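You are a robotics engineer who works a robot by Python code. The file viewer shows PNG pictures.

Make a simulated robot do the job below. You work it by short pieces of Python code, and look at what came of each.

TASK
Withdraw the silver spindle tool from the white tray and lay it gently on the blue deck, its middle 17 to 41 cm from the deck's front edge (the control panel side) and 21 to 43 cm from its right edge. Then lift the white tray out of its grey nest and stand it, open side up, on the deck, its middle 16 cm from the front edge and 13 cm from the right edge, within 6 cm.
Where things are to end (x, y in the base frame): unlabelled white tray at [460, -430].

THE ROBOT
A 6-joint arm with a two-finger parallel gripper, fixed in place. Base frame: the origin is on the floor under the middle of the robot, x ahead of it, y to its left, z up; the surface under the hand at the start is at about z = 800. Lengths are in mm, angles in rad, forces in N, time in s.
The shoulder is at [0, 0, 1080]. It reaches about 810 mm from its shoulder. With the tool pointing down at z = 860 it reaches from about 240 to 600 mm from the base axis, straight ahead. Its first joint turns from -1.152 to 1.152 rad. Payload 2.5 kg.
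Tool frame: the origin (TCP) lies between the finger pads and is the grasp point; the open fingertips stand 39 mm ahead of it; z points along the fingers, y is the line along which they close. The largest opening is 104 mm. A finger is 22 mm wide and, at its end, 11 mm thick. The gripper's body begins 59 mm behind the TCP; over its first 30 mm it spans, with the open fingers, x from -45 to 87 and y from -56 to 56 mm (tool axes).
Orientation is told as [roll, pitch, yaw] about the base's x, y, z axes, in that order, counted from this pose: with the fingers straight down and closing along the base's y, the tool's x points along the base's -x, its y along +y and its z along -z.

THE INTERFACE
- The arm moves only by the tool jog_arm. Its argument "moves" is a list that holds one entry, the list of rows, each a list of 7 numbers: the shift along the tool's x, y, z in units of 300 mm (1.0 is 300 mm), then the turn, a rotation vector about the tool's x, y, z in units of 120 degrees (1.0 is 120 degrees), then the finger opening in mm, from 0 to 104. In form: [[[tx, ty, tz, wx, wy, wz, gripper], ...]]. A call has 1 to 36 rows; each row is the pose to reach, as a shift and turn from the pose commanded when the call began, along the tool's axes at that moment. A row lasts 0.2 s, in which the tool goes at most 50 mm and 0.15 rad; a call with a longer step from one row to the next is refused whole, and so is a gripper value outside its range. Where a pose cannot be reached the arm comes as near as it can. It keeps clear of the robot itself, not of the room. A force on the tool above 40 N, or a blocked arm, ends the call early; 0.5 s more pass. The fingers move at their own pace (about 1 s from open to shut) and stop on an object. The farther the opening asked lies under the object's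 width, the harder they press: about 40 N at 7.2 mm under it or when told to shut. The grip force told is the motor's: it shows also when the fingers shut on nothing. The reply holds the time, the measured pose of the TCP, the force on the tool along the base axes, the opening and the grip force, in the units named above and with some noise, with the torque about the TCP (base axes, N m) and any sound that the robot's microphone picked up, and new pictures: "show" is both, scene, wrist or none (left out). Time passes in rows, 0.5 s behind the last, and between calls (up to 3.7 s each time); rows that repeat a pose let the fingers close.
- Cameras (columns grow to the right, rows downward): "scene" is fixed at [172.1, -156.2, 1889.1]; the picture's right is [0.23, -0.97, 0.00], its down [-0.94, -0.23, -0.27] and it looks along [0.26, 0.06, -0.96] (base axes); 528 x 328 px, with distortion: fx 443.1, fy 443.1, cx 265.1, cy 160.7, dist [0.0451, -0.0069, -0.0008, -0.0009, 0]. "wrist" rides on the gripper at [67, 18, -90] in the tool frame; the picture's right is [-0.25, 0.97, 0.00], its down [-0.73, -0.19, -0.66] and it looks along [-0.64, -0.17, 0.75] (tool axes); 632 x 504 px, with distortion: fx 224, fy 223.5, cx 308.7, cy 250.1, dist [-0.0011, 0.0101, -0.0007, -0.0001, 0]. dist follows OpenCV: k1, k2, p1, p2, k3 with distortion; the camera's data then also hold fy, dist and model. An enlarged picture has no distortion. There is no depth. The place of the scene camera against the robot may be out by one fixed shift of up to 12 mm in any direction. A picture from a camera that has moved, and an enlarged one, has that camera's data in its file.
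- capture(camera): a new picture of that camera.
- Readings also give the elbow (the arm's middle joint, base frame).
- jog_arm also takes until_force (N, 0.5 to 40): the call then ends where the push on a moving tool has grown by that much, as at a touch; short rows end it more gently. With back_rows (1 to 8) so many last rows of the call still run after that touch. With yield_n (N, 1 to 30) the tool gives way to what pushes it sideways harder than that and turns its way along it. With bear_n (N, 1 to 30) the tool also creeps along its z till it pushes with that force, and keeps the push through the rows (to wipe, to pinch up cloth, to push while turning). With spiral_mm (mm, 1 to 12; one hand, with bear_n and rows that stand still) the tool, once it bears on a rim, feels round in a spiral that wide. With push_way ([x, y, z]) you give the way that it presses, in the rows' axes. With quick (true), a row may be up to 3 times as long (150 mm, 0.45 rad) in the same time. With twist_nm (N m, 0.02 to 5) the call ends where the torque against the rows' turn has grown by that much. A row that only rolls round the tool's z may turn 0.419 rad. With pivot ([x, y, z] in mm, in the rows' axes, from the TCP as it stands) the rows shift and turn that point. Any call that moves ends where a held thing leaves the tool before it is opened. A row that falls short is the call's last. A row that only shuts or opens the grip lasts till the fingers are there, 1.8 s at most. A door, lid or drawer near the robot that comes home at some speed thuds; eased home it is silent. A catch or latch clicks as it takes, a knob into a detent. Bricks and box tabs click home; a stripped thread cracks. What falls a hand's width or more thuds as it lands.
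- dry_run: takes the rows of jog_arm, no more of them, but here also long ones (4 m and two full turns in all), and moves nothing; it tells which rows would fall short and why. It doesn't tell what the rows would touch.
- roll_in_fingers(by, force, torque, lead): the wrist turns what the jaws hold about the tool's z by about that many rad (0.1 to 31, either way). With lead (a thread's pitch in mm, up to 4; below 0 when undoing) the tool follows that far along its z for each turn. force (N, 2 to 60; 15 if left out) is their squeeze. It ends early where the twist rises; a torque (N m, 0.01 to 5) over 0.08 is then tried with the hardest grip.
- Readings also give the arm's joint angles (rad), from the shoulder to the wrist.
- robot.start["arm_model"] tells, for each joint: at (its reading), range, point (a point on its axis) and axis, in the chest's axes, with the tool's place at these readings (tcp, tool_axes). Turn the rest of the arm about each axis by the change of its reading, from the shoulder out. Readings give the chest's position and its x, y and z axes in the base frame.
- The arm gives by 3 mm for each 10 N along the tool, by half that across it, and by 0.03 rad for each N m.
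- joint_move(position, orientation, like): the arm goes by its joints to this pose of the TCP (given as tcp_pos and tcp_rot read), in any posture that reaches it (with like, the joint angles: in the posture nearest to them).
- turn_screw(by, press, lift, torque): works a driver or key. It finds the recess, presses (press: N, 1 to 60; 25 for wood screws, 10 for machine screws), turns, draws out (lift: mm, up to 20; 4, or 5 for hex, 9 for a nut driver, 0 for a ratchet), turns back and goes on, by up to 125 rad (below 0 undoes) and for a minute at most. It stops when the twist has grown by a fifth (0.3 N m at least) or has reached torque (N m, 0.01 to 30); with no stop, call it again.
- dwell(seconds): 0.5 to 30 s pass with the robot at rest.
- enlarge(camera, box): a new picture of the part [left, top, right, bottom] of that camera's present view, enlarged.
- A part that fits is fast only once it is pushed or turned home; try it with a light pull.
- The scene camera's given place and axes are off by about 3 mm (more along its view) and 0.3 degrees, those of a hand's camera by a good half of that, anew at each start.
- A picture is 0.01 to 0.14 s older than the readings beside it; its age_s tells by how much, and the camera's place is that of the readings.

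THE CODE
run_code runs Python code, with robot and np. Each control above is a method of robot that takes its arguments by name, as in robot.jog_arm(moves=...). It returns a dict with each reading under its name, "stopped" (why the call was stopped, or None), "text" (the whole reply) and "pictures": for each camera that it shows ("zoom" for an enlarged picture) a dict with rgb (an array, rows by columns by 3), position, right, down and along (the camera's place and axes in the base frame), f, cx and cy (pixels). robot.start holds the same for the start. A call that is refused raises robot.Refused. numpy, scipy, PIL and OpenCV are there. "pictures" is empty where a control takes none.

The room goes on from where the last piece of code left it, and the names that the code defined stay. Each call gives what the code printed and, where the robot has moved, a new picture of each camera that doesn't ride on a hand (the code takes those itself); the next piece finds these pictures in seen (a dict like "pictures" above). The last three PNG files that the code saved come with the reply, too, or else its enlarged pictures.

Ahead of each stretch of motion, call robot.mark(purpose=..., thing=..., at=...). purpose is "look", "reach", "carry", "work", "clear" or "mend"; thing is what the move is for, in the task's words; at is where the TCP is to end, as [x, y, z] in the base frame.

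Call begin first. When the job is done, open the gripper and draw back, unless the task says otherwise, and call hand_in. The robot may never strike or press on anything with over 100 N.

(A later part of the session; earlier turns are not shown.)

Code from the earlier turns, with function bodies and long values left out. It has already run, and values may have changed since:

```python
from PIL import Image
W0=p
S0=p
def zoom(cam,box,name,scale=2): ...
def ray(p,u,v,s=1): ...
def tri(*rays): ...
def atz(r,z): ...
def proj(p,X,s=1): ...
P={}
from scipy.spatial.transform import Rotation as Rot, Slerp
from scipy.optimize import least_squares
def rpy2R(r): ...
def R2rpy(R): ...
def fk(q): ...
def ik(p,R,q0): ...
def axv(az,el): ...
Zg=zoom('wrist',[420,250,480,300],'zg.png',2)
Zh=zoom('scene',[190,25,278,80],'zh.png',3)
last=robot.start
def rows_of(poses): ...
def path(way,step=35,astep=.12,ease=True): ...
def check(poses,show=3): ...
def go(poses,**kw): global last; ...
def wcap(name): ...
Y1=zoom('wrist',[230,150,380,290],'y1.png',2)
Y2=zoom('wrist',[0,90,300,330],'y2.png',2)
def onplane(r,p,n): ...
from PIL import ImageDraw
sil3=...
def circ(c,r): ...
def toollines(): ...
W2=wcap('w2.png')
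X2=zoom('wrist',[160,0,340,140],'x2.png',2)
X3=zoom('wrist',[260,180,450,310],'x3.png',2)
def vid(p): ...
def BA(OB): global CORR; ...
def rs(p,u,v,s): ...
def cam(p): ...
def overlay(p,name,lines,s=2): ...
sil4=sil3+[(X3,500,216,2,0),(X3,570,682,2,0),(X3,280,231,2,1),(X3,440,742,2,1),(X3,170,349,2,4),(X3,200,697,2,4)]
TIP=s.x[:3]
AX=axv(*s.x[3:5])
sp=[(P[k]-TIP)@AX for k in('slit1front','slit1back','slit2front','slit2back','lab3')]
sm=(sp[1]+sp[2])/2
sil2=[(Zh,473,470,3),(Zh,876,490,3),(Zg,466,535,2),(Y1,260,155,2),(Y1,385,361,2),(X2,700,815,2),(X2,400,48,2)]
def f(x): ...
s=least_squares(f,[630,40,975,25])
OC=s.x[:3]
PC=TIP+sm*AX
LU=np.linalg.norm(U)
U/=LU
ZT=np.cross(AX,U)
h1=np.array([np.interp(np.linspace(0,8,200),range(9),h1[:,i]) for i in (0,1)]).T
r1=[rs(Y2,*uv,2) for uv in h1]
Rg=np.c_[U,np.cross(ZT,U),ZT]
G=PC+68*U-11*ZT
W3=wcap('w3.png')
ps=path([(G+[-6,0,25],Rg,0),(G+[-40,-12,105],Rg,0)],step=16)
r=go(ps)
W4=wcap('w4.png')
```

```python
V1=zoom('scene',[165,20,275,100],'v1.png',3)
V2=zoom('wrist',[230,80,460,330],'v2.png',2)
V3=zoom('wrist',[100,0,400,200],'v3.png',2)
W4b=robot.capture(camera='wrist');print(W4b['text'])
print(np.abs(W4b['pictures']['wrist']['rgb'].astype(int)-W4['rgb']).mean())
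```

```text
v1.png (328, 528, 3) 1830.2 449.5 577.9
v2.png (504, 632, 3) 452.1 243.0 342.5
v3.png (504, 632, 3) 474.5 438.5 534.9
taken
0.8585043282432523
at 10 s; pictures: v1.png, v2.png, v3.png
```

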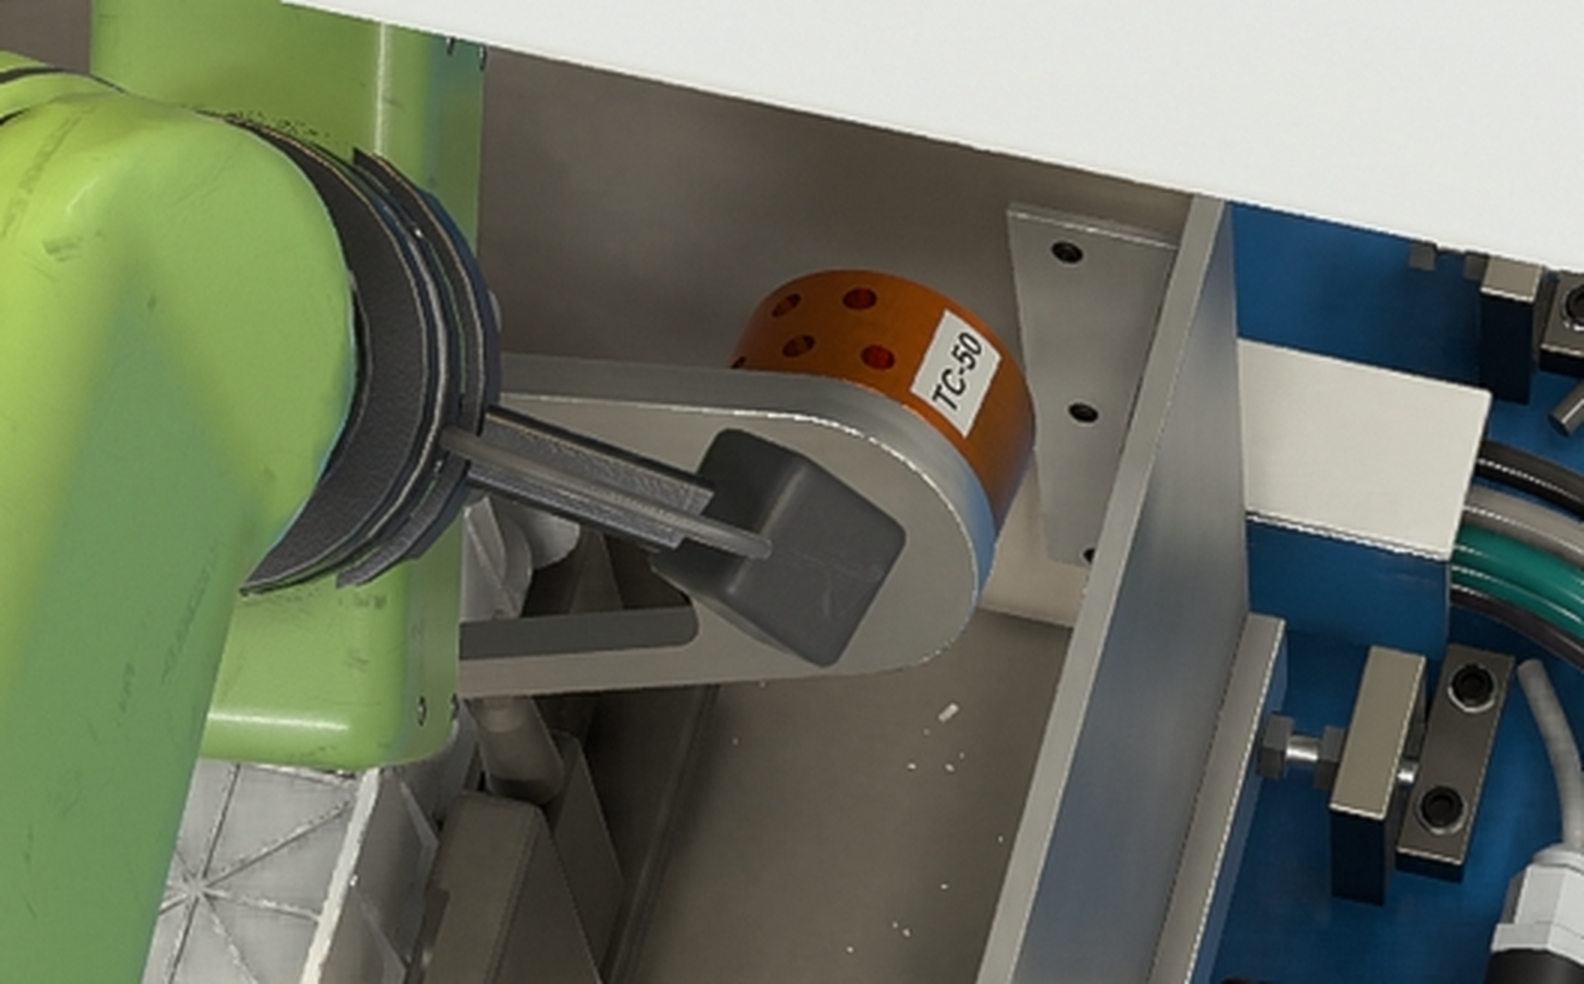

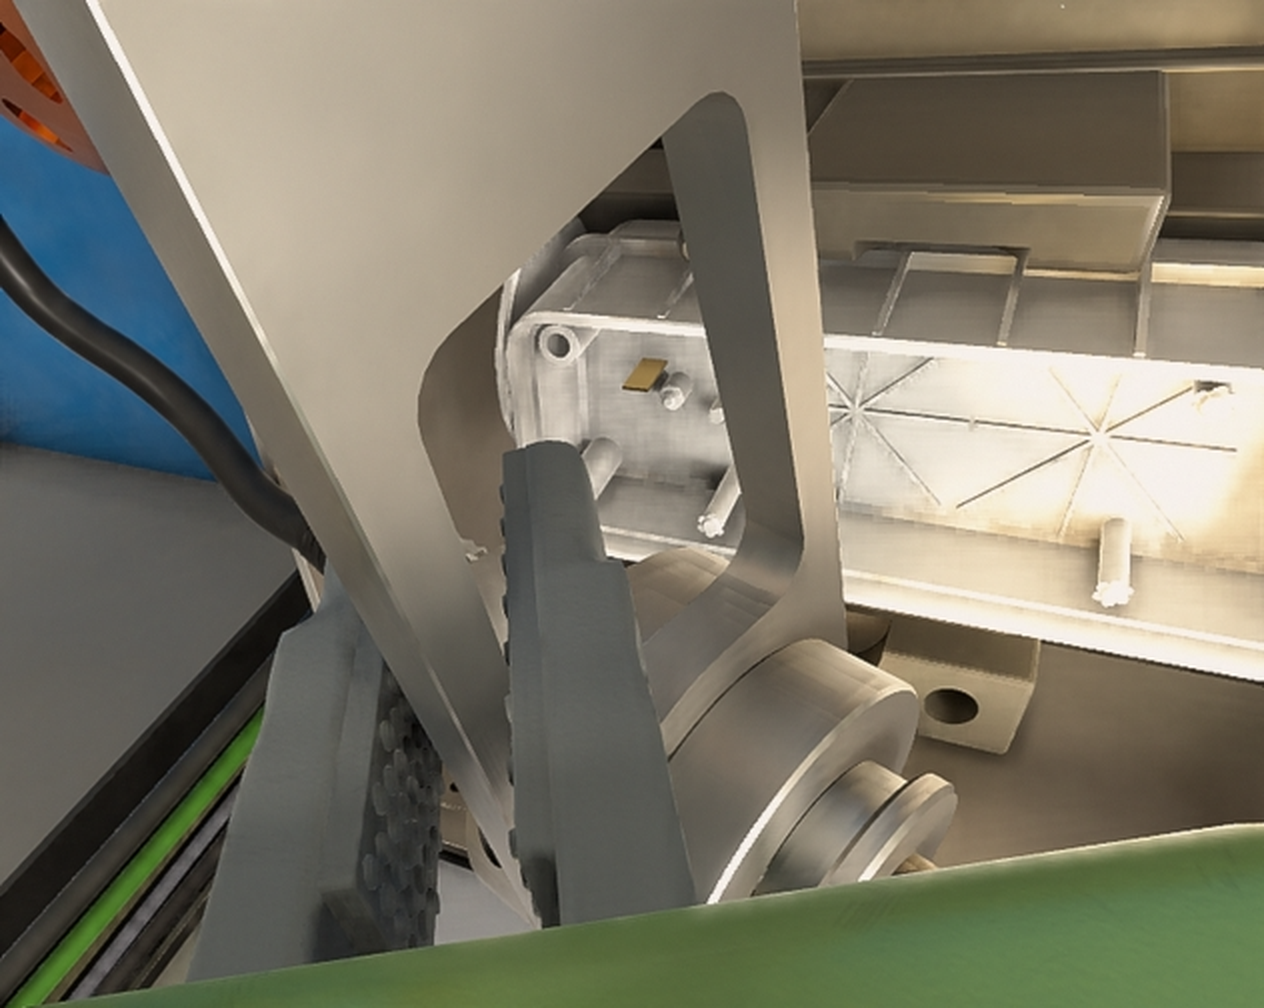

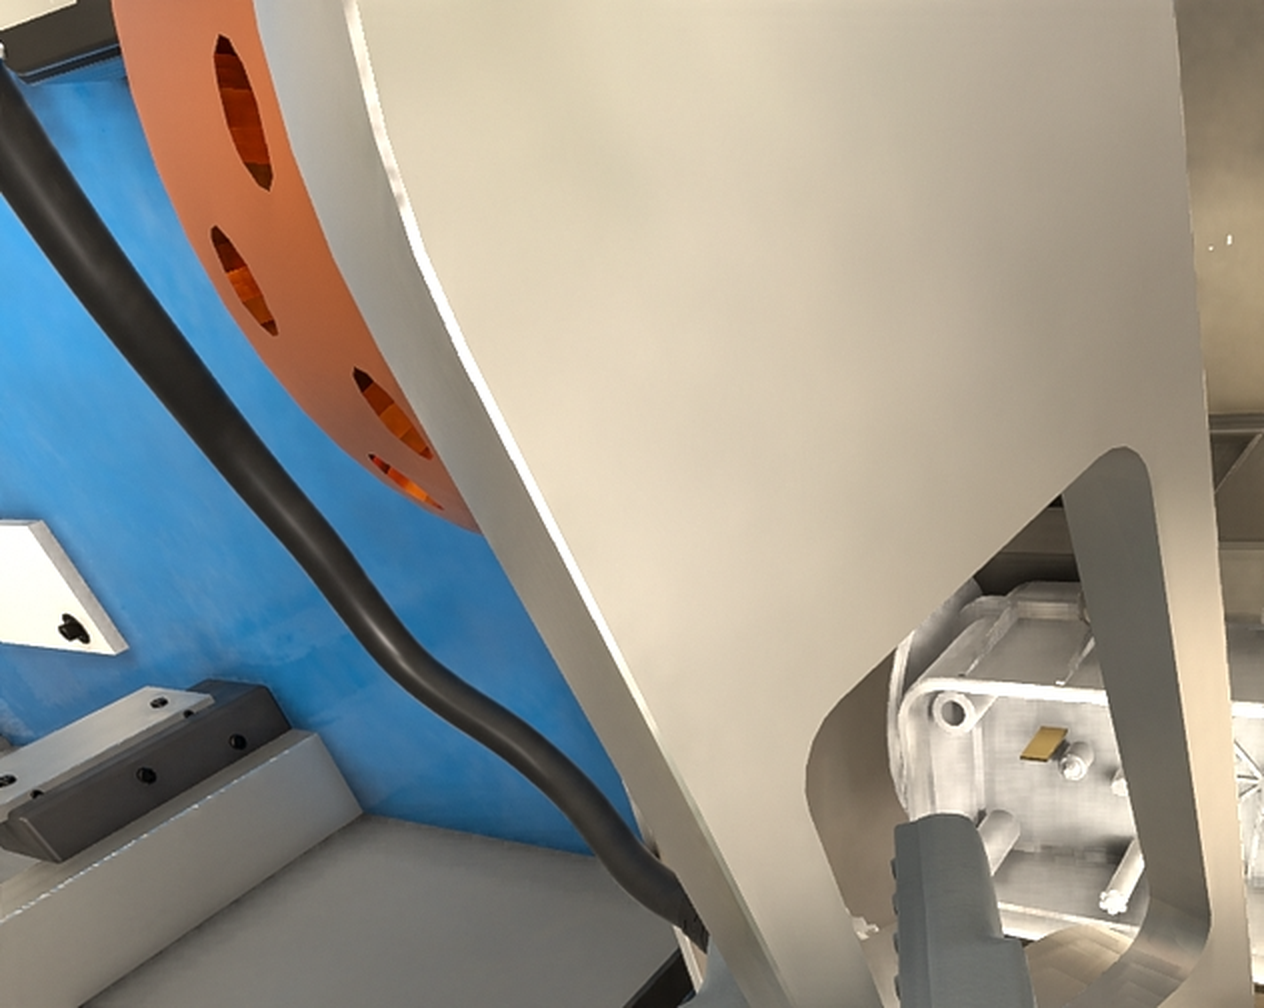

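```python
RO=np.c_[AX,U,ZT]   # object frame, origin PC
L={k:RO.T@(P[k]-PC) for k in('o1','o2','o3','o4','o5','lab1','lab2','lab3','tip','slit1front','slit1back','slit2front','slit2back')}
L['lab4']=L['lab3']+L['lab2']-L['lab1']
print(L)
ob=[('o1',V1,877,356,3),('o2',V1,798,346,3),('o4',V1,860,298,3),('o5',V1,786,305,3),('lab1',V1,1000,353,3),('lab2',V1,947,309,3),('lab3',V1,966,437,3),('lab4',V1,910,387,3),
('o1',V3,243,110,2),('o4',V3,243,280,2),('o2',V3,394,416,2),('o3',V3,409,484,2)][:-1]
def lc(s,u,r,n=361):
    t=np.linspace(0,2*np.pi,n);return np.c_[np.full(n,s),u+r*np.cos(t),r*np.sin(t)]
cob=[((-21.5,0,33.3),V2,905,688,2),((-21.5,0,33.3),V2,800,775,2),((-21.5,0,33.3),V2,712,893,2),((-5.6,0,33.3),V2,810,640,2),((-5.6,0,33.3),V2,700,720,2),((-5.6,LU,25),V1,977,600,3),((-5.6,LU,25),V1,900,666,3),((-5.6,LU,25),V1,870,438,3)]
def fitpose(ob,cob,p0_,R0_):
    def f(x):
        R=Rot.from_rotvec(x[3:]).as_matrix()@R0_;r=[]
        for k,*o in ob:
            oo,d=rs(*o);X=x[:3]+R@L[k]-oo;r+=list(X-(X@d)*d)
        for c,*o in cob:
            oo,d=rs(*o);X=x[:3]+lc(*c,1441)@R.T-oo;r.append(np.linalg.norm(np.cross(X,d),axis=1).min())
        return np.array(r)
    s=least_squares(f,np.r_[p0_,0,0,0],x_scale=[1,1,1,.01,.01,.01]);print(s.fun)
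    return s.x[:3],Rot.from_rotvec(s.x[3:]).as_matrix()@R0_
pc,Ro=fitpose(ob,[],PC+[-40,-12,90],RO)
pc,Ro=fitpose(ob,cob,pc,Ro)
print(pc,np.round(Ro.T,3).tolist())
CS=[(-5.6,0,38),(-5.6,LU,25),(20.5,0,38),(-21.5,0,33.3),(5.6,LU,25),(33,LU,25),(-34,0,22.6),(55,0,25.3),(90,0,18),(-91,0,2),(125,0,8)]
def tl(pc,Ro): return [(pc+lc(*c,60)@Ro.T,'red') for c in CS]
overlay(V2,'o.png',tl(pc,Ro)[:1]+tl(pc,Ro)[2:4]+tl(pc,Ro)[6:]);overlay(V1,'o2.png',tl(pc,Ro),3)
for c in CS:
    X=pc+lc(*c)@Ro.T;print(c,X[X[:,2].argmin()])
pm=np.array(last['tcp_pos']);Rm=rpy2R(last['tcp_rot'])
HP=Rm.T@(pc-pm);HR=Rm.T@Ro;print('in hand',HP,np.round(HR.T,3).tolist())
for z in(-27,0,20,39):print('finger line',z,HR.T@(np.array([0,0,z])-HP))
print('cam',HR.T@(np.array([67,18,-90])-HP))
```

```text
{'o1': array([ 13.1, 147.9, -22.6]), 'o2': array([ 13.2, 135.1, -24.4]), 'o3': array([ 13.2, 122.9, -19.6]), 'o4': array([ 25.2, 141.7, -24.4]), 'o5': array([ 25.3, 128.8, -22.9]), 'lab1': array([ 29.4, 160.7,  -9.9]), 'lab2': array([ 29.3, 153.7, -19.2]), 'lab3': array([  9. , 160.7, -10.8]), 'tip': array([-91.2,  -0. ,  -0.1]), 'slit1front': array([-21.5,  -0.7, -32.3]), 'slit1back': array([ -5.7,  -0.6, -32.3]), 'slit2front': array([  5.7,  -0.5, -37.1]), 'slit2back': array([ 20.5,  -0.4, -37.4]), 'lab4': array([  8.9, 153.7, -20.2])}
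[-0.1 -0.1 -0.1 -0.  -0.1 -0.   0.1  0.1  0.1  0.1  0.1  0.1 -0.3 -0.3
 -0.2  0.1  0.2  0.1  0.2  0.1  0.1 -0.   0.1  0.  -0.  -0.2 -0.   0.1
  0.1  0.1 -0.2  0.1 -0.2]
[ 0.1 -0.2  0.   0.2 -0.2  0.1  0.3 -0.2  0.1  0.3 -0.4  0.1 -0.2 -0.7
 -0.2  0.3 -0.2  0.1  0.4  0.1  0.2  0.2  0.2  0.1 -0.1 -0.  -0.1 -0.
 -0.1 -0.1 -0.3  0.1 -0.3  0.2  0.1  0.6  0.1  0.1  1.4  0.3  0.9]
[ 550.1  150.3 1063.7] [[0.938, -0.032, -0.346], [0.065, -0.962, 0.265], [-0.342, -0.271, -0.9]]
(-5.6, 0, 38) [ 531.7  150.7 1029.9]
(-5.6, np.float64(137.40113636448507), 25) [ 545.2   18.4 1078.5]
(20.5, 0, 38) [ 556.2  149.9 1020.9]
(-21.5, 0, 33.3) [ 518.5  151.2 1039.9]
(5.6, np.float64(137.40113636448507), 25) [ 555.7   18.1 1074.6]
(33, np.float64(137.40113636448507), 25) [ 581.4   17.2 1065.1]
(-34, 0, 22.6) [ 510.4  151.5 1054.2]
(55, 0, 25.3) [ 592.9  148.7 1020.9]
(90, 0, 18) [ 628.3  147.6 1015.6]
(-91, 0, 2) [ 464.1  153.2 1093.3]
(125, 0, 8) [ 664.6  146.4 1012.9]
in hand [-59.6  23.9  20.7] [[0.174, -0.66, 0.731], [0.959, -0.056, -0.279], [0.225, 0.749, 0.623]]
finger line -27 [ -8.7  71.8 -34.2]
finger line 0 [ 11.   64.2 -17.4]
finger line 20 [25.6 58.7 -5. ]
finger line 39 [39.5 53.4  6.9]
cam [-55.  152.5 -44.9]
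at 10 s; pictures: o.png, o2.png
```

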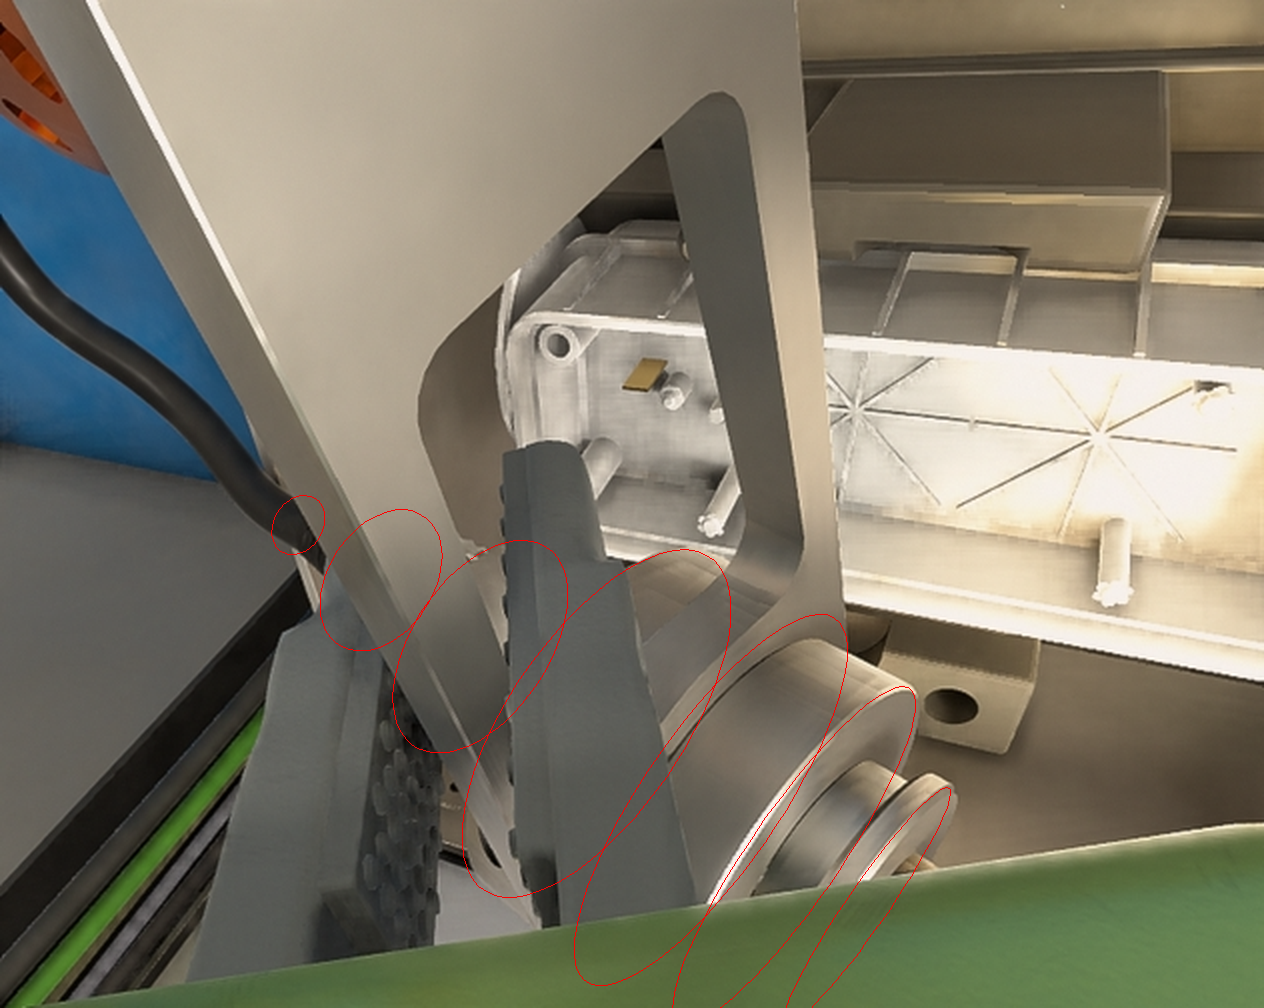

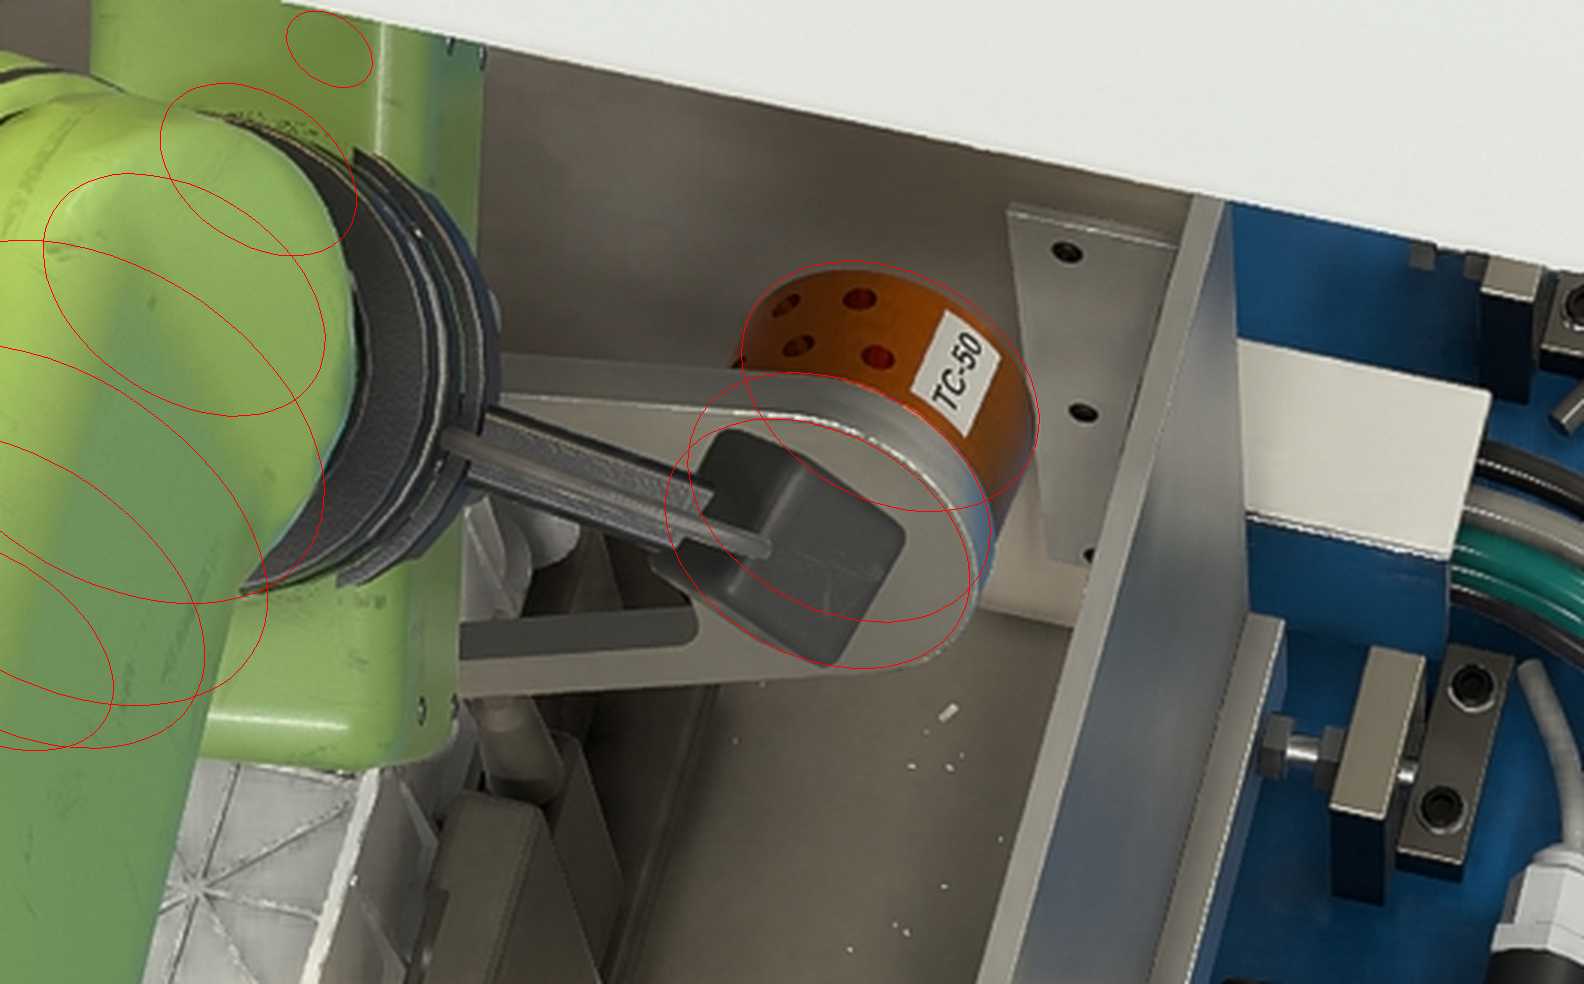

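```python
def level(yaw):
    a=np.array([np.cos(yaw),np.sin(yaw),0]);h=np.array([np.sin(yaw),-np.cos(yaw),0]);e=np.arcsin(13/LU)
    u=h*np.cos(e)+np.array([0,0,-np.sin(e)]);return np.c_[a,u,np.cross(a,u)]
for k,a,b in [('deckFR',(S0,1262,802,3),(W0,322,287,2)),('boxtop',(S0,632,598,3),(W0,925,175,2))]: print(k,*tri(rs(*a),rs(*b)))
for uv in [(722,93),(745,130),(803,540),(780,595),(420,400),(450,340),(470,560),(795,0),(845,600),(90,0),(380,560)]:
    X=Ro.T@(onplane(rs(V2,*uv,2),pc-5.6*Ro[:,0],Ro[:,0])-pc);print(uv,X, HP+HR@(X+[11.2,0,0]))
for yaw in (0,-.2,.2):
    RL=level(yaw);Rh=RL@HR.T
    pcl=np.array([560,-240,0])-RL@[12,52,0];pcl[2]=838
    ph=pcl-Rh@HP;print('yaw',yaw,ph,np.round(R2rpy(Rh),2).tolist(),np.round(Rh[:,2],2).tolist())
    sl=Slerp([0,1],Rot.from_matrix([Rg,Rh]))
    ps=path([(np.array([560,55,1122.]),Rg,0),(np.array([548,-140,1118.]),Rg,0),(np.array([ph[0],ph[1]+15,1050.]),sl(.3).as_matrix(),0),(ph+[0,0,65],Rh,0)],step=20,astep=.06)
    print(len(ps));check(ps+[(ph,Rh,0)],4)
```

```text
deckFR [ 298.1 -513.1  780. ] [0.9 0.9]
boxtop [ 306.6  -13.4 1006.4] [0.8 0.8]
(722, 93) [ -5.6 112.9  15.7] [53.1 25.7  3.1]
(745, 130) [ -5.6 108.5  18.3] [49.5 27.8  5.9]
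(803, 540) [-5.6 47.5 25.1] [-7.4 36.4 27.2]
(780, 595) [-5.6 41.2 19.5] [-14.8  32.5  25.4]
(420, 400) [ -5.6 111.6 -19.8] [ 43.9  -0.9 -18.6]
(450, 340) [ -5.6 113.6 -15.6] [ 46.8   2.2 -16.6]
(470, 560) [ -5.6  95.4 -21.9] [ 27.9  -1.6 -15.4]
(795, 0) [ -5.6 114.5  25.4] [56.9 32.8  8.7]
(845, 600) [-5.6 19.7 36.4] [-31.5  46.4  41.9]
(90, 0) [ -5.6 140.4 -26.3] [ 70.1  -7.3 -30.7]
(380, 560) [ -5.6 103.  -28.8] [ 33.7  -7.1 -21.8]
yaw 0 [ 559.  -253.8  849.3] [-0.9, -0.32, 1.75] [0.73, 0.34, -0.59]
28
0 [ 568.   89. 1098.] [-0.15, 0.61, 0.0, 1.24, -0.24, 0.94, -1.82] 0.0 wrist [ 474.   72. 1283.]
4 [ 557.   25. 1122.] [-0.02, 0.54, 0.0, 1.28, -0.17, 0.99, -2.0] 0.0 wrist [ 462.    9. 1307.]
8 [ 551.  -52. 1121.] [0.15, 0.54, 0.0, 1.29, -0.08, 1.01, -2.22] 0.0 wrist [ 456.  -68. 1306.]
12 [ 548. -129. 1119.] [0.31, 0.59, 0.0, 1.21, -0.02, 1.09, -2.44] 0.0 wrist [ 453. -145. 1304.]
16 [ 554. -200. 1094.] [0.46, 0.71, 0.0, 1.1, 0.09, 1.11, -2.63] 0.0 wrist [ 452. -223. 1275.]
20 [ 559. -243. 1033.] [0.57, 0.84, 0.0, 1.13, 0.41, 0.99, -2.88] 0.0 wrist [ 440. -283. 1200.]
22 [ 559. -249.  995.] [0.6, 0.91, 0.0, 1.16, 0.58, 0.94, -3.0] 9.0 wrist [ 436. -298. 1155.]
23 [ 559. -251.  976.] [0.6, 0.96, 0.0, 1.12, 0.61, 0.95, -3.0] 22.0 wrist [ 441. -304. 1137.]
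24 [ 559. -253.  957.] [0.61, 1.02, 0.0, 1.07, 0.64, 0.97, -3.0] 34.6 wrist [ 446. -311. 1118.]
25 [ 559. -253.  937.] [0.61, 1.09, 0.0, 1.0, 0.66, 0.99, -3.0] 46.8 wrist [ 452. -319. 1097.]
26 [ 559. -254.  922.] [0.62, 1.16, 0.0, 0.92, 0.68, 1.02, -3.0] 56.0 wrist [ 457. -327. 1079.]
27 [ 559. -254.  914.] [0.63, 1.2, 0.0, 0.88, 0.68, 1.05, -3.0] 60.4 wrist [ 460. -332. 1069.]
28 [ 559. -254.  849.] [0.68, 1.74, 0.0, 0.03, 0.54, 1.4, -3.0] 60.0 wrist [ 460. -370.  969.]
would fall short: row 23, 24, 25, 26, 27, 28, 29 (row 23: joint 6 at its end (1 is at the shoulder); short by 9.0 mm and 0.035 rad; another posture of the arm reaches the last pose)
yaw -0.2 [ 556.3 -253.4  849.3] [-0.9, -0.32, 1.55] [0.78, 0.18, -0.59]
28
0 [ 568.   89. 1098.] [-0.15, 0.61, 0.0, 1.24, -0.24, 0.94, -1.82] 0.0 wrist [ 474.   72. 1283.]
4 [ 557.   25. 1122.] [-0.02, 0.54, 0.0, 1.28, -0.17, 0.99, -2.0] 0.0 wrist [ 462.    9. 1307.]
8 [ 551.  -52. 1121.] [0.15, 0.54, 0.0, 1.29, -0.08, 1.01, -2.22] 0.0 wrist [ 456.  -68. 1306.]
12 [ 548. -129. 1119.] [0.31, 0.59, 0.0, 1.21, -0.02, 1.09, -2.43] 0.0 wrist [ 453. -145. 1304.]
16 [ 552. -200. 1094.] [0.46, 0.7, 0.0, 1.13, 0.1, 1.08, -2.61] 0.0 wrist [ 450. -220. 1274.]
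20 [ 556. -242. 1033.] [0.56, 0.8, 0.0, 1.22, 0.45, 0.88, -2.81] 0.0 wrist [ 433. -271. 1199.]
22 [ 556. -249.  995.] [0.59, 0.85, 0.0, 1.31, 0.74, 0.77, -3.0] 0.8 wrist [ 420. -282. 1149.]
23 [ 556. -251.  976.] [0.59, 0.9, 0.0, 1.29, 0.79, 0.76, -3.0] 13.5 wrist [ 424. -286. 1132.]
24 [ 556. -252.  957.] [0.59, 0.94, 0.0, 1.26, 0.83, 0.75, -3.0] 26.3 wrist [ 428. -290. 1114.]
25 [ 556. -253.  937.] [0.6, 1.0, 0.0, 1.22, 0.88, 0.75, -3.0] 38.9 wrist [ 433. -295. 1095.]
26 [ 556. -253.  922.] [0.6, 1.04, 0.0, 1.19, 0.91, 0.75, -3.0] 48.8 wrist [ 436. -299. 1080.]
27 [ 556. -253.  914.] [0.6, 1.07, 0.0, 1.17, 0.93, 0.76, -3.0] 53.6 wrist [ 438. -301. 1071.]
28 [ 556. -253.  849.] [0.6, 1.25, 0.0, 1.01, 0.92, 0.76, -3.0] 65.8 wrist [ 452. -309. 1007.]
would fall short: row 24, 25, 26, 27, 28, 29 (row 24: joint 6 at its end (1 is at the shoulder); short by 15.0 mm and 0.052 rad; another posture of the arm reaches the last pose)
yaw 0.2 [ 561.8 -253.7  849.3] [-0.9, -0.32, 1.95] [0.65, 0.47, -0.59]
28
0 [ 568.   89. 1098.] [-0.15, 0.61, 0.0, 1.24, -0.24, 0.94, -1.82] 0.0 wrist [ 474.   72. 1283.]
4 [ 557.   25. 1122.] [-0.02, 0.54, 0.0, 1.28, -0.17, 0.99, -2.0] 0.0 wrist [ 462.    9. 1307.]
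8 [ 551.  -52. 1121.] [0.15, 0.54, 0.0, 1.29, -0.08, 1.01, -2.22] 0.0 wrist [ 456.  -68. 1306.]
12 [ 548. -129. 1118.] [0.31, 0.59, 0.0, 1.21, -0.02, 1.09, -2.44] 0.0 wrist [ 453. -145. 1304.]
16 [ 555. -200. 1094.] [0.46, 0.72, 0.0, 1.08, 0.09, 1.14, -2.66] 0.0 wrist [ 455. -226. 1275.]
20 [ 562. -243. 1033.] [0.58, 0.88, 0.0, 1.04, 0.36, 1.11, -2.95] 0.0 wrist [ 448. -293. 1200.]
21 [ 562. -246. 1014.] [0.59, 0.93, 0.0, 1.03, 0.42, 1.11, -3.0] 6.0 wrist [ 448. -302. 1179.]
22 [ 562. -249.  995.] [0.6, 0.99, 0.0, 0.98, 0.44, 1.13, -3.0] 20.3 wrist [ 455. -310. 1161.]
23 [ 562. -251.  976.] [0.6, 1.06, 0.0, 0.9, 0.45, 1.17, -3.0] 34.1 wrist [ 463. -319. 1142.]
24 [ 562. -253.  957.] [0.61, 1.16, 0.0, 0.76, 0.45, 1.24, -3.0] 47.0 wrist [ 472. -331. 1120.]
25 [ 562. -253.  937.] [0.65, 1.55, 0.0, 0.03, 0.33, 1.64, -3.0] 47.6 wrist [ 477. -366. 1081.]
26 [ 562. -254.  922.] [0.66, 1.59, 0.0, 0.03, 0.37, 1.61, -3.0] 50.5 wrist [ 476. -367. 1061.]
27 [ 562. -254.  914.] [0.66, 1.6, 0.0, 0.03, 0.4, 1.6, -3.0] 52.5 wrist [ 475. -367. 1051.]
28 [ 562. -254.  849.] [0.65, 1.71, 0.0, 0.03, 0.45, 1.48, -3.0] 56.1 wrist [ 475. -357.  988.]
would fall short: row 23, 24, 25, 26, 27, 28, 29 (row 23: joint 6 at its end (1 is at the shoulder); short by 20.0 mm and 0.07 rad; another posture of the arm reaches the last pose)
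at 10 s; pictures: scene
```

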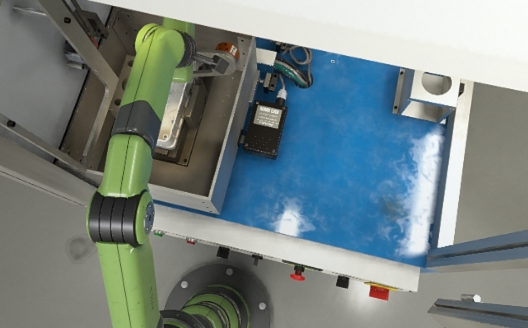

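```python
def Rz(a): return Rot.from_rotvec([0,0,a]).as_matrix()
def plan(yaw,c=(565,-250)):
    RL=level(yaw);Rh=RL@HR.T
    pcl=np.array([*c,0])-RL@[12,52,0];pcl[2]=838
    ph=pcl-Rh@HP;print('yaw',yaw,ph,np.round(R2rpy(Rh),2).tolist(),np.round(Rh[:,2],2).tolist())
    print('tip',pcl+RL@[-91,0,0],'tail',pcl+RL@[125,0,0],'orange',pcl+RL@[33,162,0],'pc',pcl)
    Rb=Rz(yaw*.6)@Rg
    sl=Slerp([0,1],Rot.from_matrix([Rz(yaw)@Rg,Rh]))
    ps=path([(np.array([562,55,1125.]),Rz(yaw*.1)@Rg,0),(np.array([552,-140,1122.]),Rb,0),(np.array([ph[0],ph[1]+20,1050.]),sl(.2).as_matrix(),0),(ph+[0,0,65],Rh,0)],step=20,astep=.06)
    return ps,ph,Rh
for yaw in (-.5,-.6,-.7,-.8):
    ps,ph,Rh=plan(yaw)
    print(len(ps));check(ps+[(ph,Rh,0),(ph-70*Rh[:,2],Rh,0)],4)
```

```text
yaw -0.5 [ 557.5 -261.7  849.3] [-0.9, -0.32, 1.25] [0.8, -0.06, -0.59]
tip [ 499.4 -155.2  838. ] tail [ 689.  -258.7  838. ] orange [ 530.9 -356.2  822.7] pc [ 579.3 -198.8  838. ]
28
0 [ 569.   89. 1099.] [-0.15, 0.62, 0.0, 1.24, -0.24, 0.94, -1.81] 0.0 wrist [ 474.   73. 1284.]
4 [ 559.   24. 1125.] [-0.04, 0.55, 0.0, 1.26, -0.24, 1.0, -1.87] 0.0 wrist [ 464.   16. 1310.]
8 [ 554.  -55. 1124.] [0.12, 0.54, 0.0, 1.28, -0.21, 0.99, -1.94] 0.0 wrist [ 458.  -53. 1309.]
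12 [ 552. -134. 1122.] [0.26, 0.58, 0.0, 1.22, -0.19, 1.02, -2.0] 0.0 wrist [ 457. -123. 1307.]
16 [ 555. -206. 1093.] [0.39, 0.66, 0.0, 1.19, -0.12, 0.92, -1.98] 0.0 wrist [ 456. -185. 1275.]
20 [ 558. -248. 1028.] [0.47, 0.75, 0.0, 1.32, 0.15, 0.58, -2.0] 0.0 wrist [ 442. -222. 1199.]
24 [ 558. -260.  953.] [0.53, 0.87, 0.0, 1.48, 1.31, 0.35, -3.0] 9.4 wrist [ 415. -245. 1103.]
25 [ 558. -261.  935.] [0.54, 0.92, 0.0, 1.42, 1.3, 0.38, -3.0] 26.9 wrist [ 420. -254. 1089.]
26 [ 558. -262.  921.] [0.55, 0.96, 0.0, 1.38, 1.3, 0.41, -3.0] 40.7 wrist [ 425. -262. 1077.]
27 [ 558. -262.  914.] [0.56, 0.99, 0.0, 1.35, 1.3, 0.43, -3.0] 47.4 wrist [ 428. -266. 1071.]
28 [ 558. -262.  849.] [0.56, 1.16, 0.0, 1.21, 1.29, 0.43, -3.0] 62.2 wrist [ 442. -274. 1010.]
29 [ 501. -258.  891.] [0.6, 0.93, 0.0, 1.49, 1.25, 0.45, -3.0] 78.6 wrist [ 396. -272. 1069.]
would fall short: row 25, 26, 27, 28, 29, 30 (row 25: joint 6 at its end (1 is at the shoulder); short by 7.0 mm and 0.035 rad; another posture of the arm reaches the last pose)
yaw -0.6 [ 556.4 -260.9  849.3] [-0.9, -0.32, 1.15] [0.79, -0.14, -0.59]
tip [ 509.2 -149.1  838. ] tail [ 687.5 -271.1  838. ] orange [ 520.5 -352.2  822.7] pc [ 584.3 -200.5  838. ]
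28
0 [ 569.   89. 1099.] [-0.15, 0.62, 0.0, 1.24, -0.24, 0.94, -1.81] 0.0 wrist [ 474.   73. 1284.]
4 [ 559.   24. 1125.] [-0.04, 0.55, 0.0, 1.26, -0.25, 1.0, -1.84] 0.0 wrist [ 463.   18. 1310.]
8 [ 554.  -55. 1124.] [0.11, 0.54, 0.0, 1.28, -0.23, 0.99, -1.88] 0.0 wrist [ 458.  -50. 1309.]
12 [ 552. -134. 1122.] [0.25, 0.58, 0.0, 1.22, -0.23, 1.01, -1.91] 0.0 wrist [ 458. -117. 1307.]
16 [ 555. -206. 1093.] [0.37, 0.66, 0.0, 1.2, -0.19, 0.91, -1.83] 0.0 wrist [ 457. -176. 1275.]
20 [ 556. -248. 1027.] [0.44, 0.74, 0.0, 1.34, 0.02, 0.54, -1.76] 0.0 wrist [ 444. -210. 1199.]
24 [ 556. -259.  952.] [0.51, 0.85, 0.0, 1.51, 1.45, 0.24, -3.0] 10.0 wrist [ 416. -230. 1103.]
25 [ 556. -260.  935.] [0.52, 0.9, 0.0, 1.46, 1.44, 0.28, -3.0] 27.8 wrist [ 422. -240. 1090.]
26 [ 556. -261.  921.] [0.53, 0.94, 0.0, 1.42, 1.44, 0.31, -3.0] 41.8 wrist [ 426. -247. 1078.]
27 [ 556. -261.  914.] [0.53, 0.97, 0.0, 1.39, 1.43, 0.32, -3.0] 48.7 wrist [ 428. -251. 1072.]
28 [ 556. -261.  849.] [0.53, 1.14, 0.0, 1.26, 1.43, 0.33, -3.0] 64.0 wrist [ 443. -260. 1012.]
29 [ 501. -251.  891.] [0.57, 0.91, 0.0, 1.54, 1.39, 0.34, -3.0] 80.2 wrist [ 397. -253. 1072.]
would fall short: row 25, 26, 27, 28, 29, 30 (row 25: joint 6 at its end (1 is at the shoulder); short by 7.0 mm and 0.035 rad; another posture of the arm reaches the last pose)
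yaw -0.7 [ 555.3 -259.9  849.3] [-0.9, -0.32, 1.05] [0.78, -0.21, -0.59]
tip [ 519.6 -144.1  838. ] tail [ 684.8 -283.2  838. ] orange [ 510.5 -347.3  822.7] pc [ 589.2 -202.7  838. ]
28
0 [ 569.   89. 1099.] [-0.15, 0.62, 0.0, 1.24, -0.24, 0.94, -1.8] 0.0 wrist [ 474.   73. 1284.]
4 [ 559.   24. 1125.] [-0.04, 0.55, 0.0, 1.26, -0.26, 1.0, -1.82] 0.0 wrist [ 463.   20. 1310.]
8 [ 554.  -55. 1124.] [0.1, 0.54, 0.0, 1.28, -0.26, 0.99, -1.83] 0.0 wrist [ 459.  -46. 1309.]
12 [ 552. -134. 1122.] [0.24, 0.58, 0.0, 1.22, -0.27, 1.01, -1.82] 0.0 wrist [ 459. -111. 1307.]
16 [ 554. -205. 1092.] [0.35, 0.65, 0.0, 1.21, -0.27, 0.9, -1.68] 0.0 wrist [ 460. -167. 1274.]
20 [ 555. -247. 1027.] [0.42, 0.73, 0.0, 1.36, -0.13, 0.52, -1.52] 0.0 wrist [ 447. -198. 1198.]
24 [ 555. -259.  952.] [0.47, 0.84, 0.0, 1.53, 1.59, 0.13, -3.0] 11.8 wrist [ 420. -216. 1104.]
25 [ 555. -260.  935.] [0.49, 0.89, 0.0, 1.48, 1.58, 0.17, -3.0] 29.8 wrist [ 425. -225. 1091.]
26 [ 555. -260.  921.] [0.5, 0.93, 0.0, 1.44, 1.57, 0.2, -3.0] 43.8 wrist [ 429. -233. 1080.]
27 [ 555. -260.  914.] [0.5, 0.95, 0.0, 1.42, 1.57, 0.22, -3.0] 50.7 wrist [ 431. -237. 1074.]
28 [ 555. -260.  849.] [0.5, 1.13, 0.0, 1.29, 1.56, 0.23, -3.0] 66.5 wrist [ 446. -246. 1014.]
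29 [ 501. -245.  891.] [0.53, 0.89, 0.0, 1.58, 1.53, 0.24, -3.0] 82.5 wrist [ 400. -235. 1074.]
would fall short: row 25, 26, 27, 28, 29, 30 (row 25: joint 6 at its end (1 is at the shoulder); short by 9.0 mm and 0.035 rad; another posture of the arm reaches the last pose)
yaw -0.8 [ 554.4 -258.9  849.3] [-0.9, -0.32, 0.95] [0.75, -0.29, -0.59]
tip [ 530.4 -140.   838. ] tail [ 680.9 -295.   838. ] orange [ 501.1 -341.4  822.7] pc [ 593.8 -205.3  838. ]
28
0 [ 569.   89. 1099.] [-0.15, 0.62, 0.0, 1.24, -0.24, 0.94, -1.8] 0.0 wrist [ 474.   73. 1284.]
4 [ 559.   24. 1125.] [-0.05, 0.55, 0.0, 1.26, -0.28, 1.0, -1.79] 0.0 wrist [ 463.   22. 1310.]
8 [ 554.  -54. 1124.] [0.09, 0.54, 0.0, 1.28, -0.28, 0.99, -1.77] 0.0 wrist [ 459.  -43. 1309.]
12 [ 552. -133. 1122.] [0.23, 0.58, 0.0, 1.22, -0.31, 1.01, -1.73] 0.0 wrist [ 460. -106. 1307.]
16 [ 553. -205. 1092.] [0.33, 0.65, 0.0, 1.2, -0.34, 0.91, -1.53] 0.0 wrist [ 463. -158. 1274.]
20 [ 554. -246. 1027.] [0.39, 0.73, 0.0, 1.36, -0.3, 0.52, -1.27] 0.0 wrist [ 451. -187. 1198.]
24 [ 554. -258.  952.] [0.44, 0.83, 0.0, 1.6, -0.11, -0.12, -1.08] 0.0 wrist [ 416. -196. 1095.]
28 [ 554. -259.  849.] [0.46, 1.1, 0.0, 1.61, -0.01, -0.58, -0.94] 0.0 wrist [ 398. -198.  973.]
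29 [ 502. -239.  891.] [0.48, 0.91, 0.0, 1.91, 0.03, -0.71, -0.93] 0.0 wrist [ 345. -178. 1015.]
every row is in reach
at 10 s; pictures: scene
```

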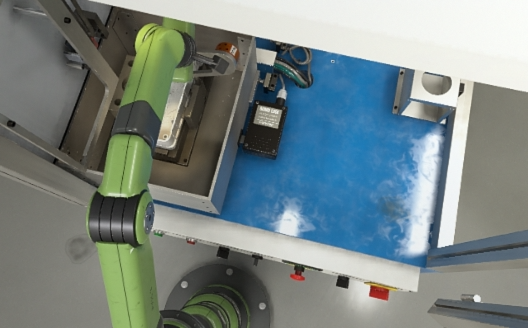

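```python
def lows(pc,Ro): return np.array([(pc+lc(*c)@Ro.T)[:,2].min() for c in CS])
def rest(yaw,pit):
    from scipy.optimize import brentq
    def Rr(e):
        return Rz(yaw)@Rot.from_rotvec([0,pit,0]).as_matrix()@Rot.from_rotvec([e,0,0]).as_matrix()@np.diag([1.,-1,-1])
    def g(e):
        l=lows(np.zeros(3),Rr(e));return l[5]-l[2]
    return Rr(brentq(g,-.3,.4))
def plan(yaw,pit,c=(565,-250)):
    RL=rest(yaw,pit);Rh=RL@HR.T
    pcl=np.array([*c,0])-RL@[12,52,0];pcl[2]=0;pcl[2]=800-lows(pcl,RL).min()
    ph=pcl-Rh@HP
    Rb=Rz(yaw*.6)@Rg
    sl=Slerp([0,1],Rot.from_matrix([Rz(yaw*.9)@Rg,Rh]))
    ps=path([(np.array([562,55,1125.]),Rz(yaw*.1)@Rg,0),(np.array([552,-140,1122.]),Rb,0),(np.array([ph[0],ph[1]+20,1050.]),sl(.2).as_matrix(),0),(ph+[0,0,55],Rh,0)],step=20,astep=.06)
    return ps,ph,Rh,pcl,RL
for yaw in (-.4,-.5,-.6,-.7):
  for pit in (.27,.2,.14):
    ps,ph,Rh,pcl,RL=plan(yaw,pit)
    q=np.array(last['joint angles']);Q=[]
    for p,R,g in ps+[(ph,Rh,0),(ph-70*Rh[:,2],Rh,0)]:
        q,e=ik(p,R,q);Q.append(np.r_[q[4:],e])
    print(yaw,pit,np.round(Q[-3:],2).tolist(),lows(pcl,RL))
```

```text
-0.4 0.27 [[0.86, 0.59, -2.71, 0.0], [1.02, 0.54, -2.87, 0.0], [1.05, 0.57, -2.96, 0.0]] [807.  810.3 800.  815.7 807.3 800.  829.4 803.  800.7 864.4 801. ]
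-0.4 0.2 [[1.11, 0.54, -2.96, 0.0], [1.16, 0.53, -3.0, 9.56], [1.09, 0.56, -3.0, 18.07]] [805.2 807.7 800.  813.  805.4 800.  825.9 805.6 805.8 857.4 808.6]
-0.4 0.14 [[1.16, 0.54, -3.0, 13.06], [1.16, 0.53, -3.0, 25.04], [1.1, 0.56, -3.0, 35.98]] [803.6 805.4 800.  810.5 803.8 800.  822.9 807.8 810.1 851.2 815.1]
-0.5 0.27 [[0.94, 0.48, -2.65, 0.0], [1.15, 0.44, -2.86, 0.0], [1.2, 0.47, -2.97, 0.0]] [807.  810.3 800.  815.7 807.3 800.  829.4 803.  800.7 864.4 801. ]
-0.5 0.2 [[1.25, 0.44, -2.96, 0.0], [1.29, 0.43, -3.0, 10.6], [1.24, 0.46, -3.0, 18.79]] [805.2 807.7 800.  813.  805.4 800.  825.9 805.6 805.8 857.4 808.6]
-0.5 0.14 [[1.3, 0.43, -3.0, 13.48], [1.3, 0.43, -3.0, 26.11], [1.24, 0.45, -3.0, 36.72]] [803.6 805.4 800.  810.5 803.8 800.  822.9 807.8 810.1 851.2 815.1]
-0.6 0.27 [[1.01, 0.38, -2.58, 0.0], [1.3, 0.34, -2.86, 0.0], [1.38, 0.37, -2.99, 0.0]] [807.  810.3 800.  815.7 807.3 800.  829.4 803.  800.7 864.4 801. ]
-0.6 0.2 [[1.42, 0.34, -2.98, 0.0], [1.43, 0.33, -3.0, 12.48], [1.39, 0.36, -3.0, 20.52]] [805.2 807.7 800.  813.  805.4 800.  825.9 805.6 805.8 857.4 808.6]
-0.6 0.14 [[1.44, 0.33, -3.0, 14.86], [1.43, 0.33, -3.0, 27.98], [1.39, 0.35, -3.0, 38.41]] [803.6 805.4 800.  810.5 803.8 800.  822.9 807.8 810.1 851.2 815.1]
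-0.7 0.27 [[1.06, 0.28, -2.49, 0.0], [1.48, 0.25, -2.9, 0.0], [1.54, 0.27, -3.0, 2.34]] [807.  810.3 800.  815.7 807.3 800.  829.4 803.  800.7 864.4 801. ]
-0.7 0.2 [[1.58, 0.24, -3.0, 1.57], [1.58, 0.24, -3.0, 15.09], [1.54, 0.26, -3.0, 23.09]] [805.2 807.7 800.  813.  805.4 800.  825.9 805.6 805.8 857.4 808.6]
-0.7 0.14 [[1.58, 0.23, -3.0, 17.13], [1.57, 0.24, -3.0, 30.54], [1.54, 0.26, -3.0, 40.91]] [803.6 805.4 800.  810.5 803.8 800.  822.9 807.8 810.1 851.2 815.1]
at 10 s; pictures: none, as the robot has not moved
```

```python
ps,ph,Rh,pcl,RL=plan(-.5,.28,(590,-240))
print(ph,R2rpy(Rh).tolist(),'tip',pcl+RL@[-91,0,0],'tail',pcl+RL@[125,0,0],'orange',pcl+RL@[33,162,0],'pc',pcl)
check(ps+[(ph,Rh,0),(ph-70*Rh[:,2],Rh,0)],2)
allp=np.concatenate([lc(*c,40) for c in CS])
for p,R,g in ps:
    X=p+(HP+allp@HR.T)@R.T
    m=(X[:,1]>-30)
    print(p.round(), 'lowest over box', X[m,2].min().round() if m.any() else None,'ymax',X[:,1].max().round(),'xmax',X[:,0].max().round())
```

```text
[ 586.8 -253.5  851.7] [-0.59842757610404, -0.33283171853414073, 1.162918446533026] tip [ 528.9 -147.5  867.4] tail [ 711.  -247.   807.7] orange [ 553.3 -345.   822.5] pc [ 605.6 -189.4  842.2]
0 [ 569.   89. 1099.] [-0.15, 0.62, 0.0, 1.24, -0.24, 0.94, -1.81] 0.0 wrist [ 474.   73. 1284.]
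2 [ 563.   64. 1123.] [-0.11, 0.57, 0.0, 1.23, -0.25, 1.01, -1.84] 0.0 wrist [ 468.   51. 1308.]
4 [ 559.   25. 1125.] [-0.04, 0.55, 0.0, 1.26, -0.24, 1.0, -1.87] 0.0 wrist [ 464.   17. 1310.]
6 [ 556.  -15. 1125.] [0.04, 0.54, 0.0, 1.28, -0.22, 0.99, -1.9] 0.0 wrist [ 461.  -17. 1310.]
8 [ 554.  -54. 1124.] [0.11, 0.54, 0.0, 1.28, -0.21, 0.99, -1.93] 0.0 wrist [ 458.  -52. 1309.]
10 [ 553.  -94. 1123.] [0.19, 0.55, 0.0, 1.26, -0.2, 1.0, -1.97] 0.0 wrist [ 457.  -86. 1308.]
12 [ 552. -133. 1122.] [0.26, 0.58, 0.0, 1.22, -0.19, 1.02, -2.0] 0.0 wrist [ 457. -122. 1307.]
14 [ 558. -171. 1113.] [0.32, 0.64, 0.0, 1.15, -0.18, 1.03, -2.01] 0.0 wrist [ 463. -156. 1298.]
16 [ 572. -201. 1093.] [0.37, 0.73, 0.0, 1.06, -0.16, 1.02, -2.01] 0.0 wrist [ 475. -184. 1277.]
18 [ 584. -226. 1065.] [0.4, 0.82, 0.0, 0.99, -0.12, 0.98, -1.98] 0.0 wrist [ 486. -207. 1248.]
20 [ 587. -240. 1028.] [0.43, 0.86, 0.0, 1.05, -0.03, 0.85, -1.95] 0.0 wrist [ 484. -221. 1209.]
22 [ 587. -247.  989.] [0.46, 0.91, 0.0, 1.12, 0.15, 0.7, -2.0] 0.0 wrist [ 476. -235. 1166.]
24 [ 587. -252.  950.] [0.49, 0.97, 0.0, 1.18, 0.4, 0.57, -2.15] 0.0 wrist [ 467. -247. 1121.]
26 [ 587. -253.  915.] [0.51, 1.03, 0.0, 1.21, 0.7, 0.51, -2.39] 0.0 wrist [ 458. -257. 1079.]
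28 [ 587. -253.  852.] [0.52, 1.16, 0.0, 1.19, 0.96, 0.44, -2.62] 0.0 wrist [ 457. -259. 1014.]
29 [ 543. -255.  906.] [0.56, 0.95, 0.0, 1.44, 1.05, 0.46, -2.76] 0.0 wrist [ 413. -260. 1069.]
every row is in reach
[ 569.   89. 1099.] lowest over box 1019.0 ymax 185.0 xmax 669.0
[ 566.   78. 1110.] lowest over box 1031.0 ymax 175.0 xmax 667.0
[ 563.   64. 1123.] lowest over box 1043.0 ymax 160.0 xmax 665.0
[ 561.   44. 1125.] lowest over box 1045.0 ymax 141.0 xmax 664.0
[ 559.   25. 1125.] lowest over box 1045.0 ymax 122.0 xmax 663.0
[ 558.    5. 1125.] lowest over box 1045.0 ymax 103.0 xmax 663.0
[ 556.  -15. 1125.] lowest over box 1045.0 ymax 83.0 xmax 663.0
[ 555.  -35. 1124.] lowest over box 1045.0 ymax 64.0 xmax 662.0
[ 554.  -54. 1124.] lowest over box 1044.0 ymax 44.0 xmax 662.0
[ 553.  -74. 1124.] lowest over box 1047.0 ymax 25.0 xmax 663.0
[ 553.  -94. 1123.] lowest over box 1052.0 ymax 5.0 xmax 663.0
[ 552. -114. 1123.] lowest over box 1064.0 ymax -15.0 xmax 663.0
[ 552. -133. 1122.] lowest over box None ymax -34.0 xmax 664.0
[ 553. -153. 1120.] lowest over box None ymax -53.0 xmax 666.0
[ 558. -171. 1113.] lowest over box None ymax -71.0 xmax 672.0
[ 565. -187. 1104.] lowest over box None ymax -86.0 xmax 679.0
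[ 572. -201. 1093.] lowest over box None ymax -101.0 xmax 687.0
[ 579. -215. 1080.] lowest over box None ymax -114.0 xmax 695.0
[ 584. -226. 1065.] lowest over box None ymax -124.0 xmax 702.0
[ 587. -234. 1047.] lowest over box None ymax -130.0 xmax 705.0
[ 587. -240. 1028.] lowest over box None ymax -134.0 xmax 706.0
[ 587. -244. 1009.] lowest over box None ymax -137.0 xmax 708.0
[ 587. -247.  989.] lowest over box None ymax -140.0 xmax 709.0
[ 587. -250.  970.] lowest over box None ymax -142.0 xmax 711.0
[ 587. -252.  950.] lowest over box None ymax -144.0 xmax 712.0
[ 587. -253.  930.] lowest over box None ymax -145.0 xmax 714.0
[ 587. -253.  915.] lowest over box None ymax -146.0 xmax 715.0
[ 587. -253.  907.] lowest over box None ymax -146.0 xmax 715.0
at 10 s; pictures: scene
```

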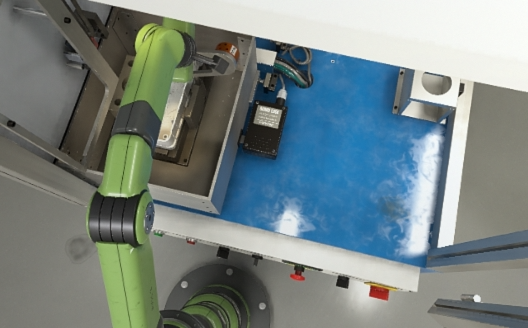

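```python
robot.mark(purpose='carry',thing='silver spindle tool',at=ph.round().tolist())
r=go(ps)
W5=wcap('w5.png')
U1=zoom('scene',[270,50,430,170],'u1.png',3)
```

```text
time_s: 16.4
tcp_pos: [589.4, -252.5, 905.8]
tcp_rot: [-0.598, -0.324, 1.162]
ft_force: [-1.1, 1.2, -8.2]
wrist_torque: [-0.43, -0.08, 0.25]
opening: 12.2
grasp_force: 39.8
joint angles: [0.51, 1.052, 0.0, 1.204, 0.742, 0.499, -2.419]
elbow: [262.4, -144.4, 1219.4]
joints allow a turn about the tool's z of: [5.411, -0.524]
chest position: [-0.5, -0.7, 1079.6]
chest axes: [[1.0, 0.0, -0.0001], [0.0, 1.0, 0.0], [0.0001, 0.0, 1.0]]
stopped None cmd [ 586.8 -253.5  906.7] [-0.598, -0.333, 1.163]
u1.png (328, 528, 3) 1216.3 32.0 302.8
at 17 s; pictures: scene, w5.png, u1.png
```

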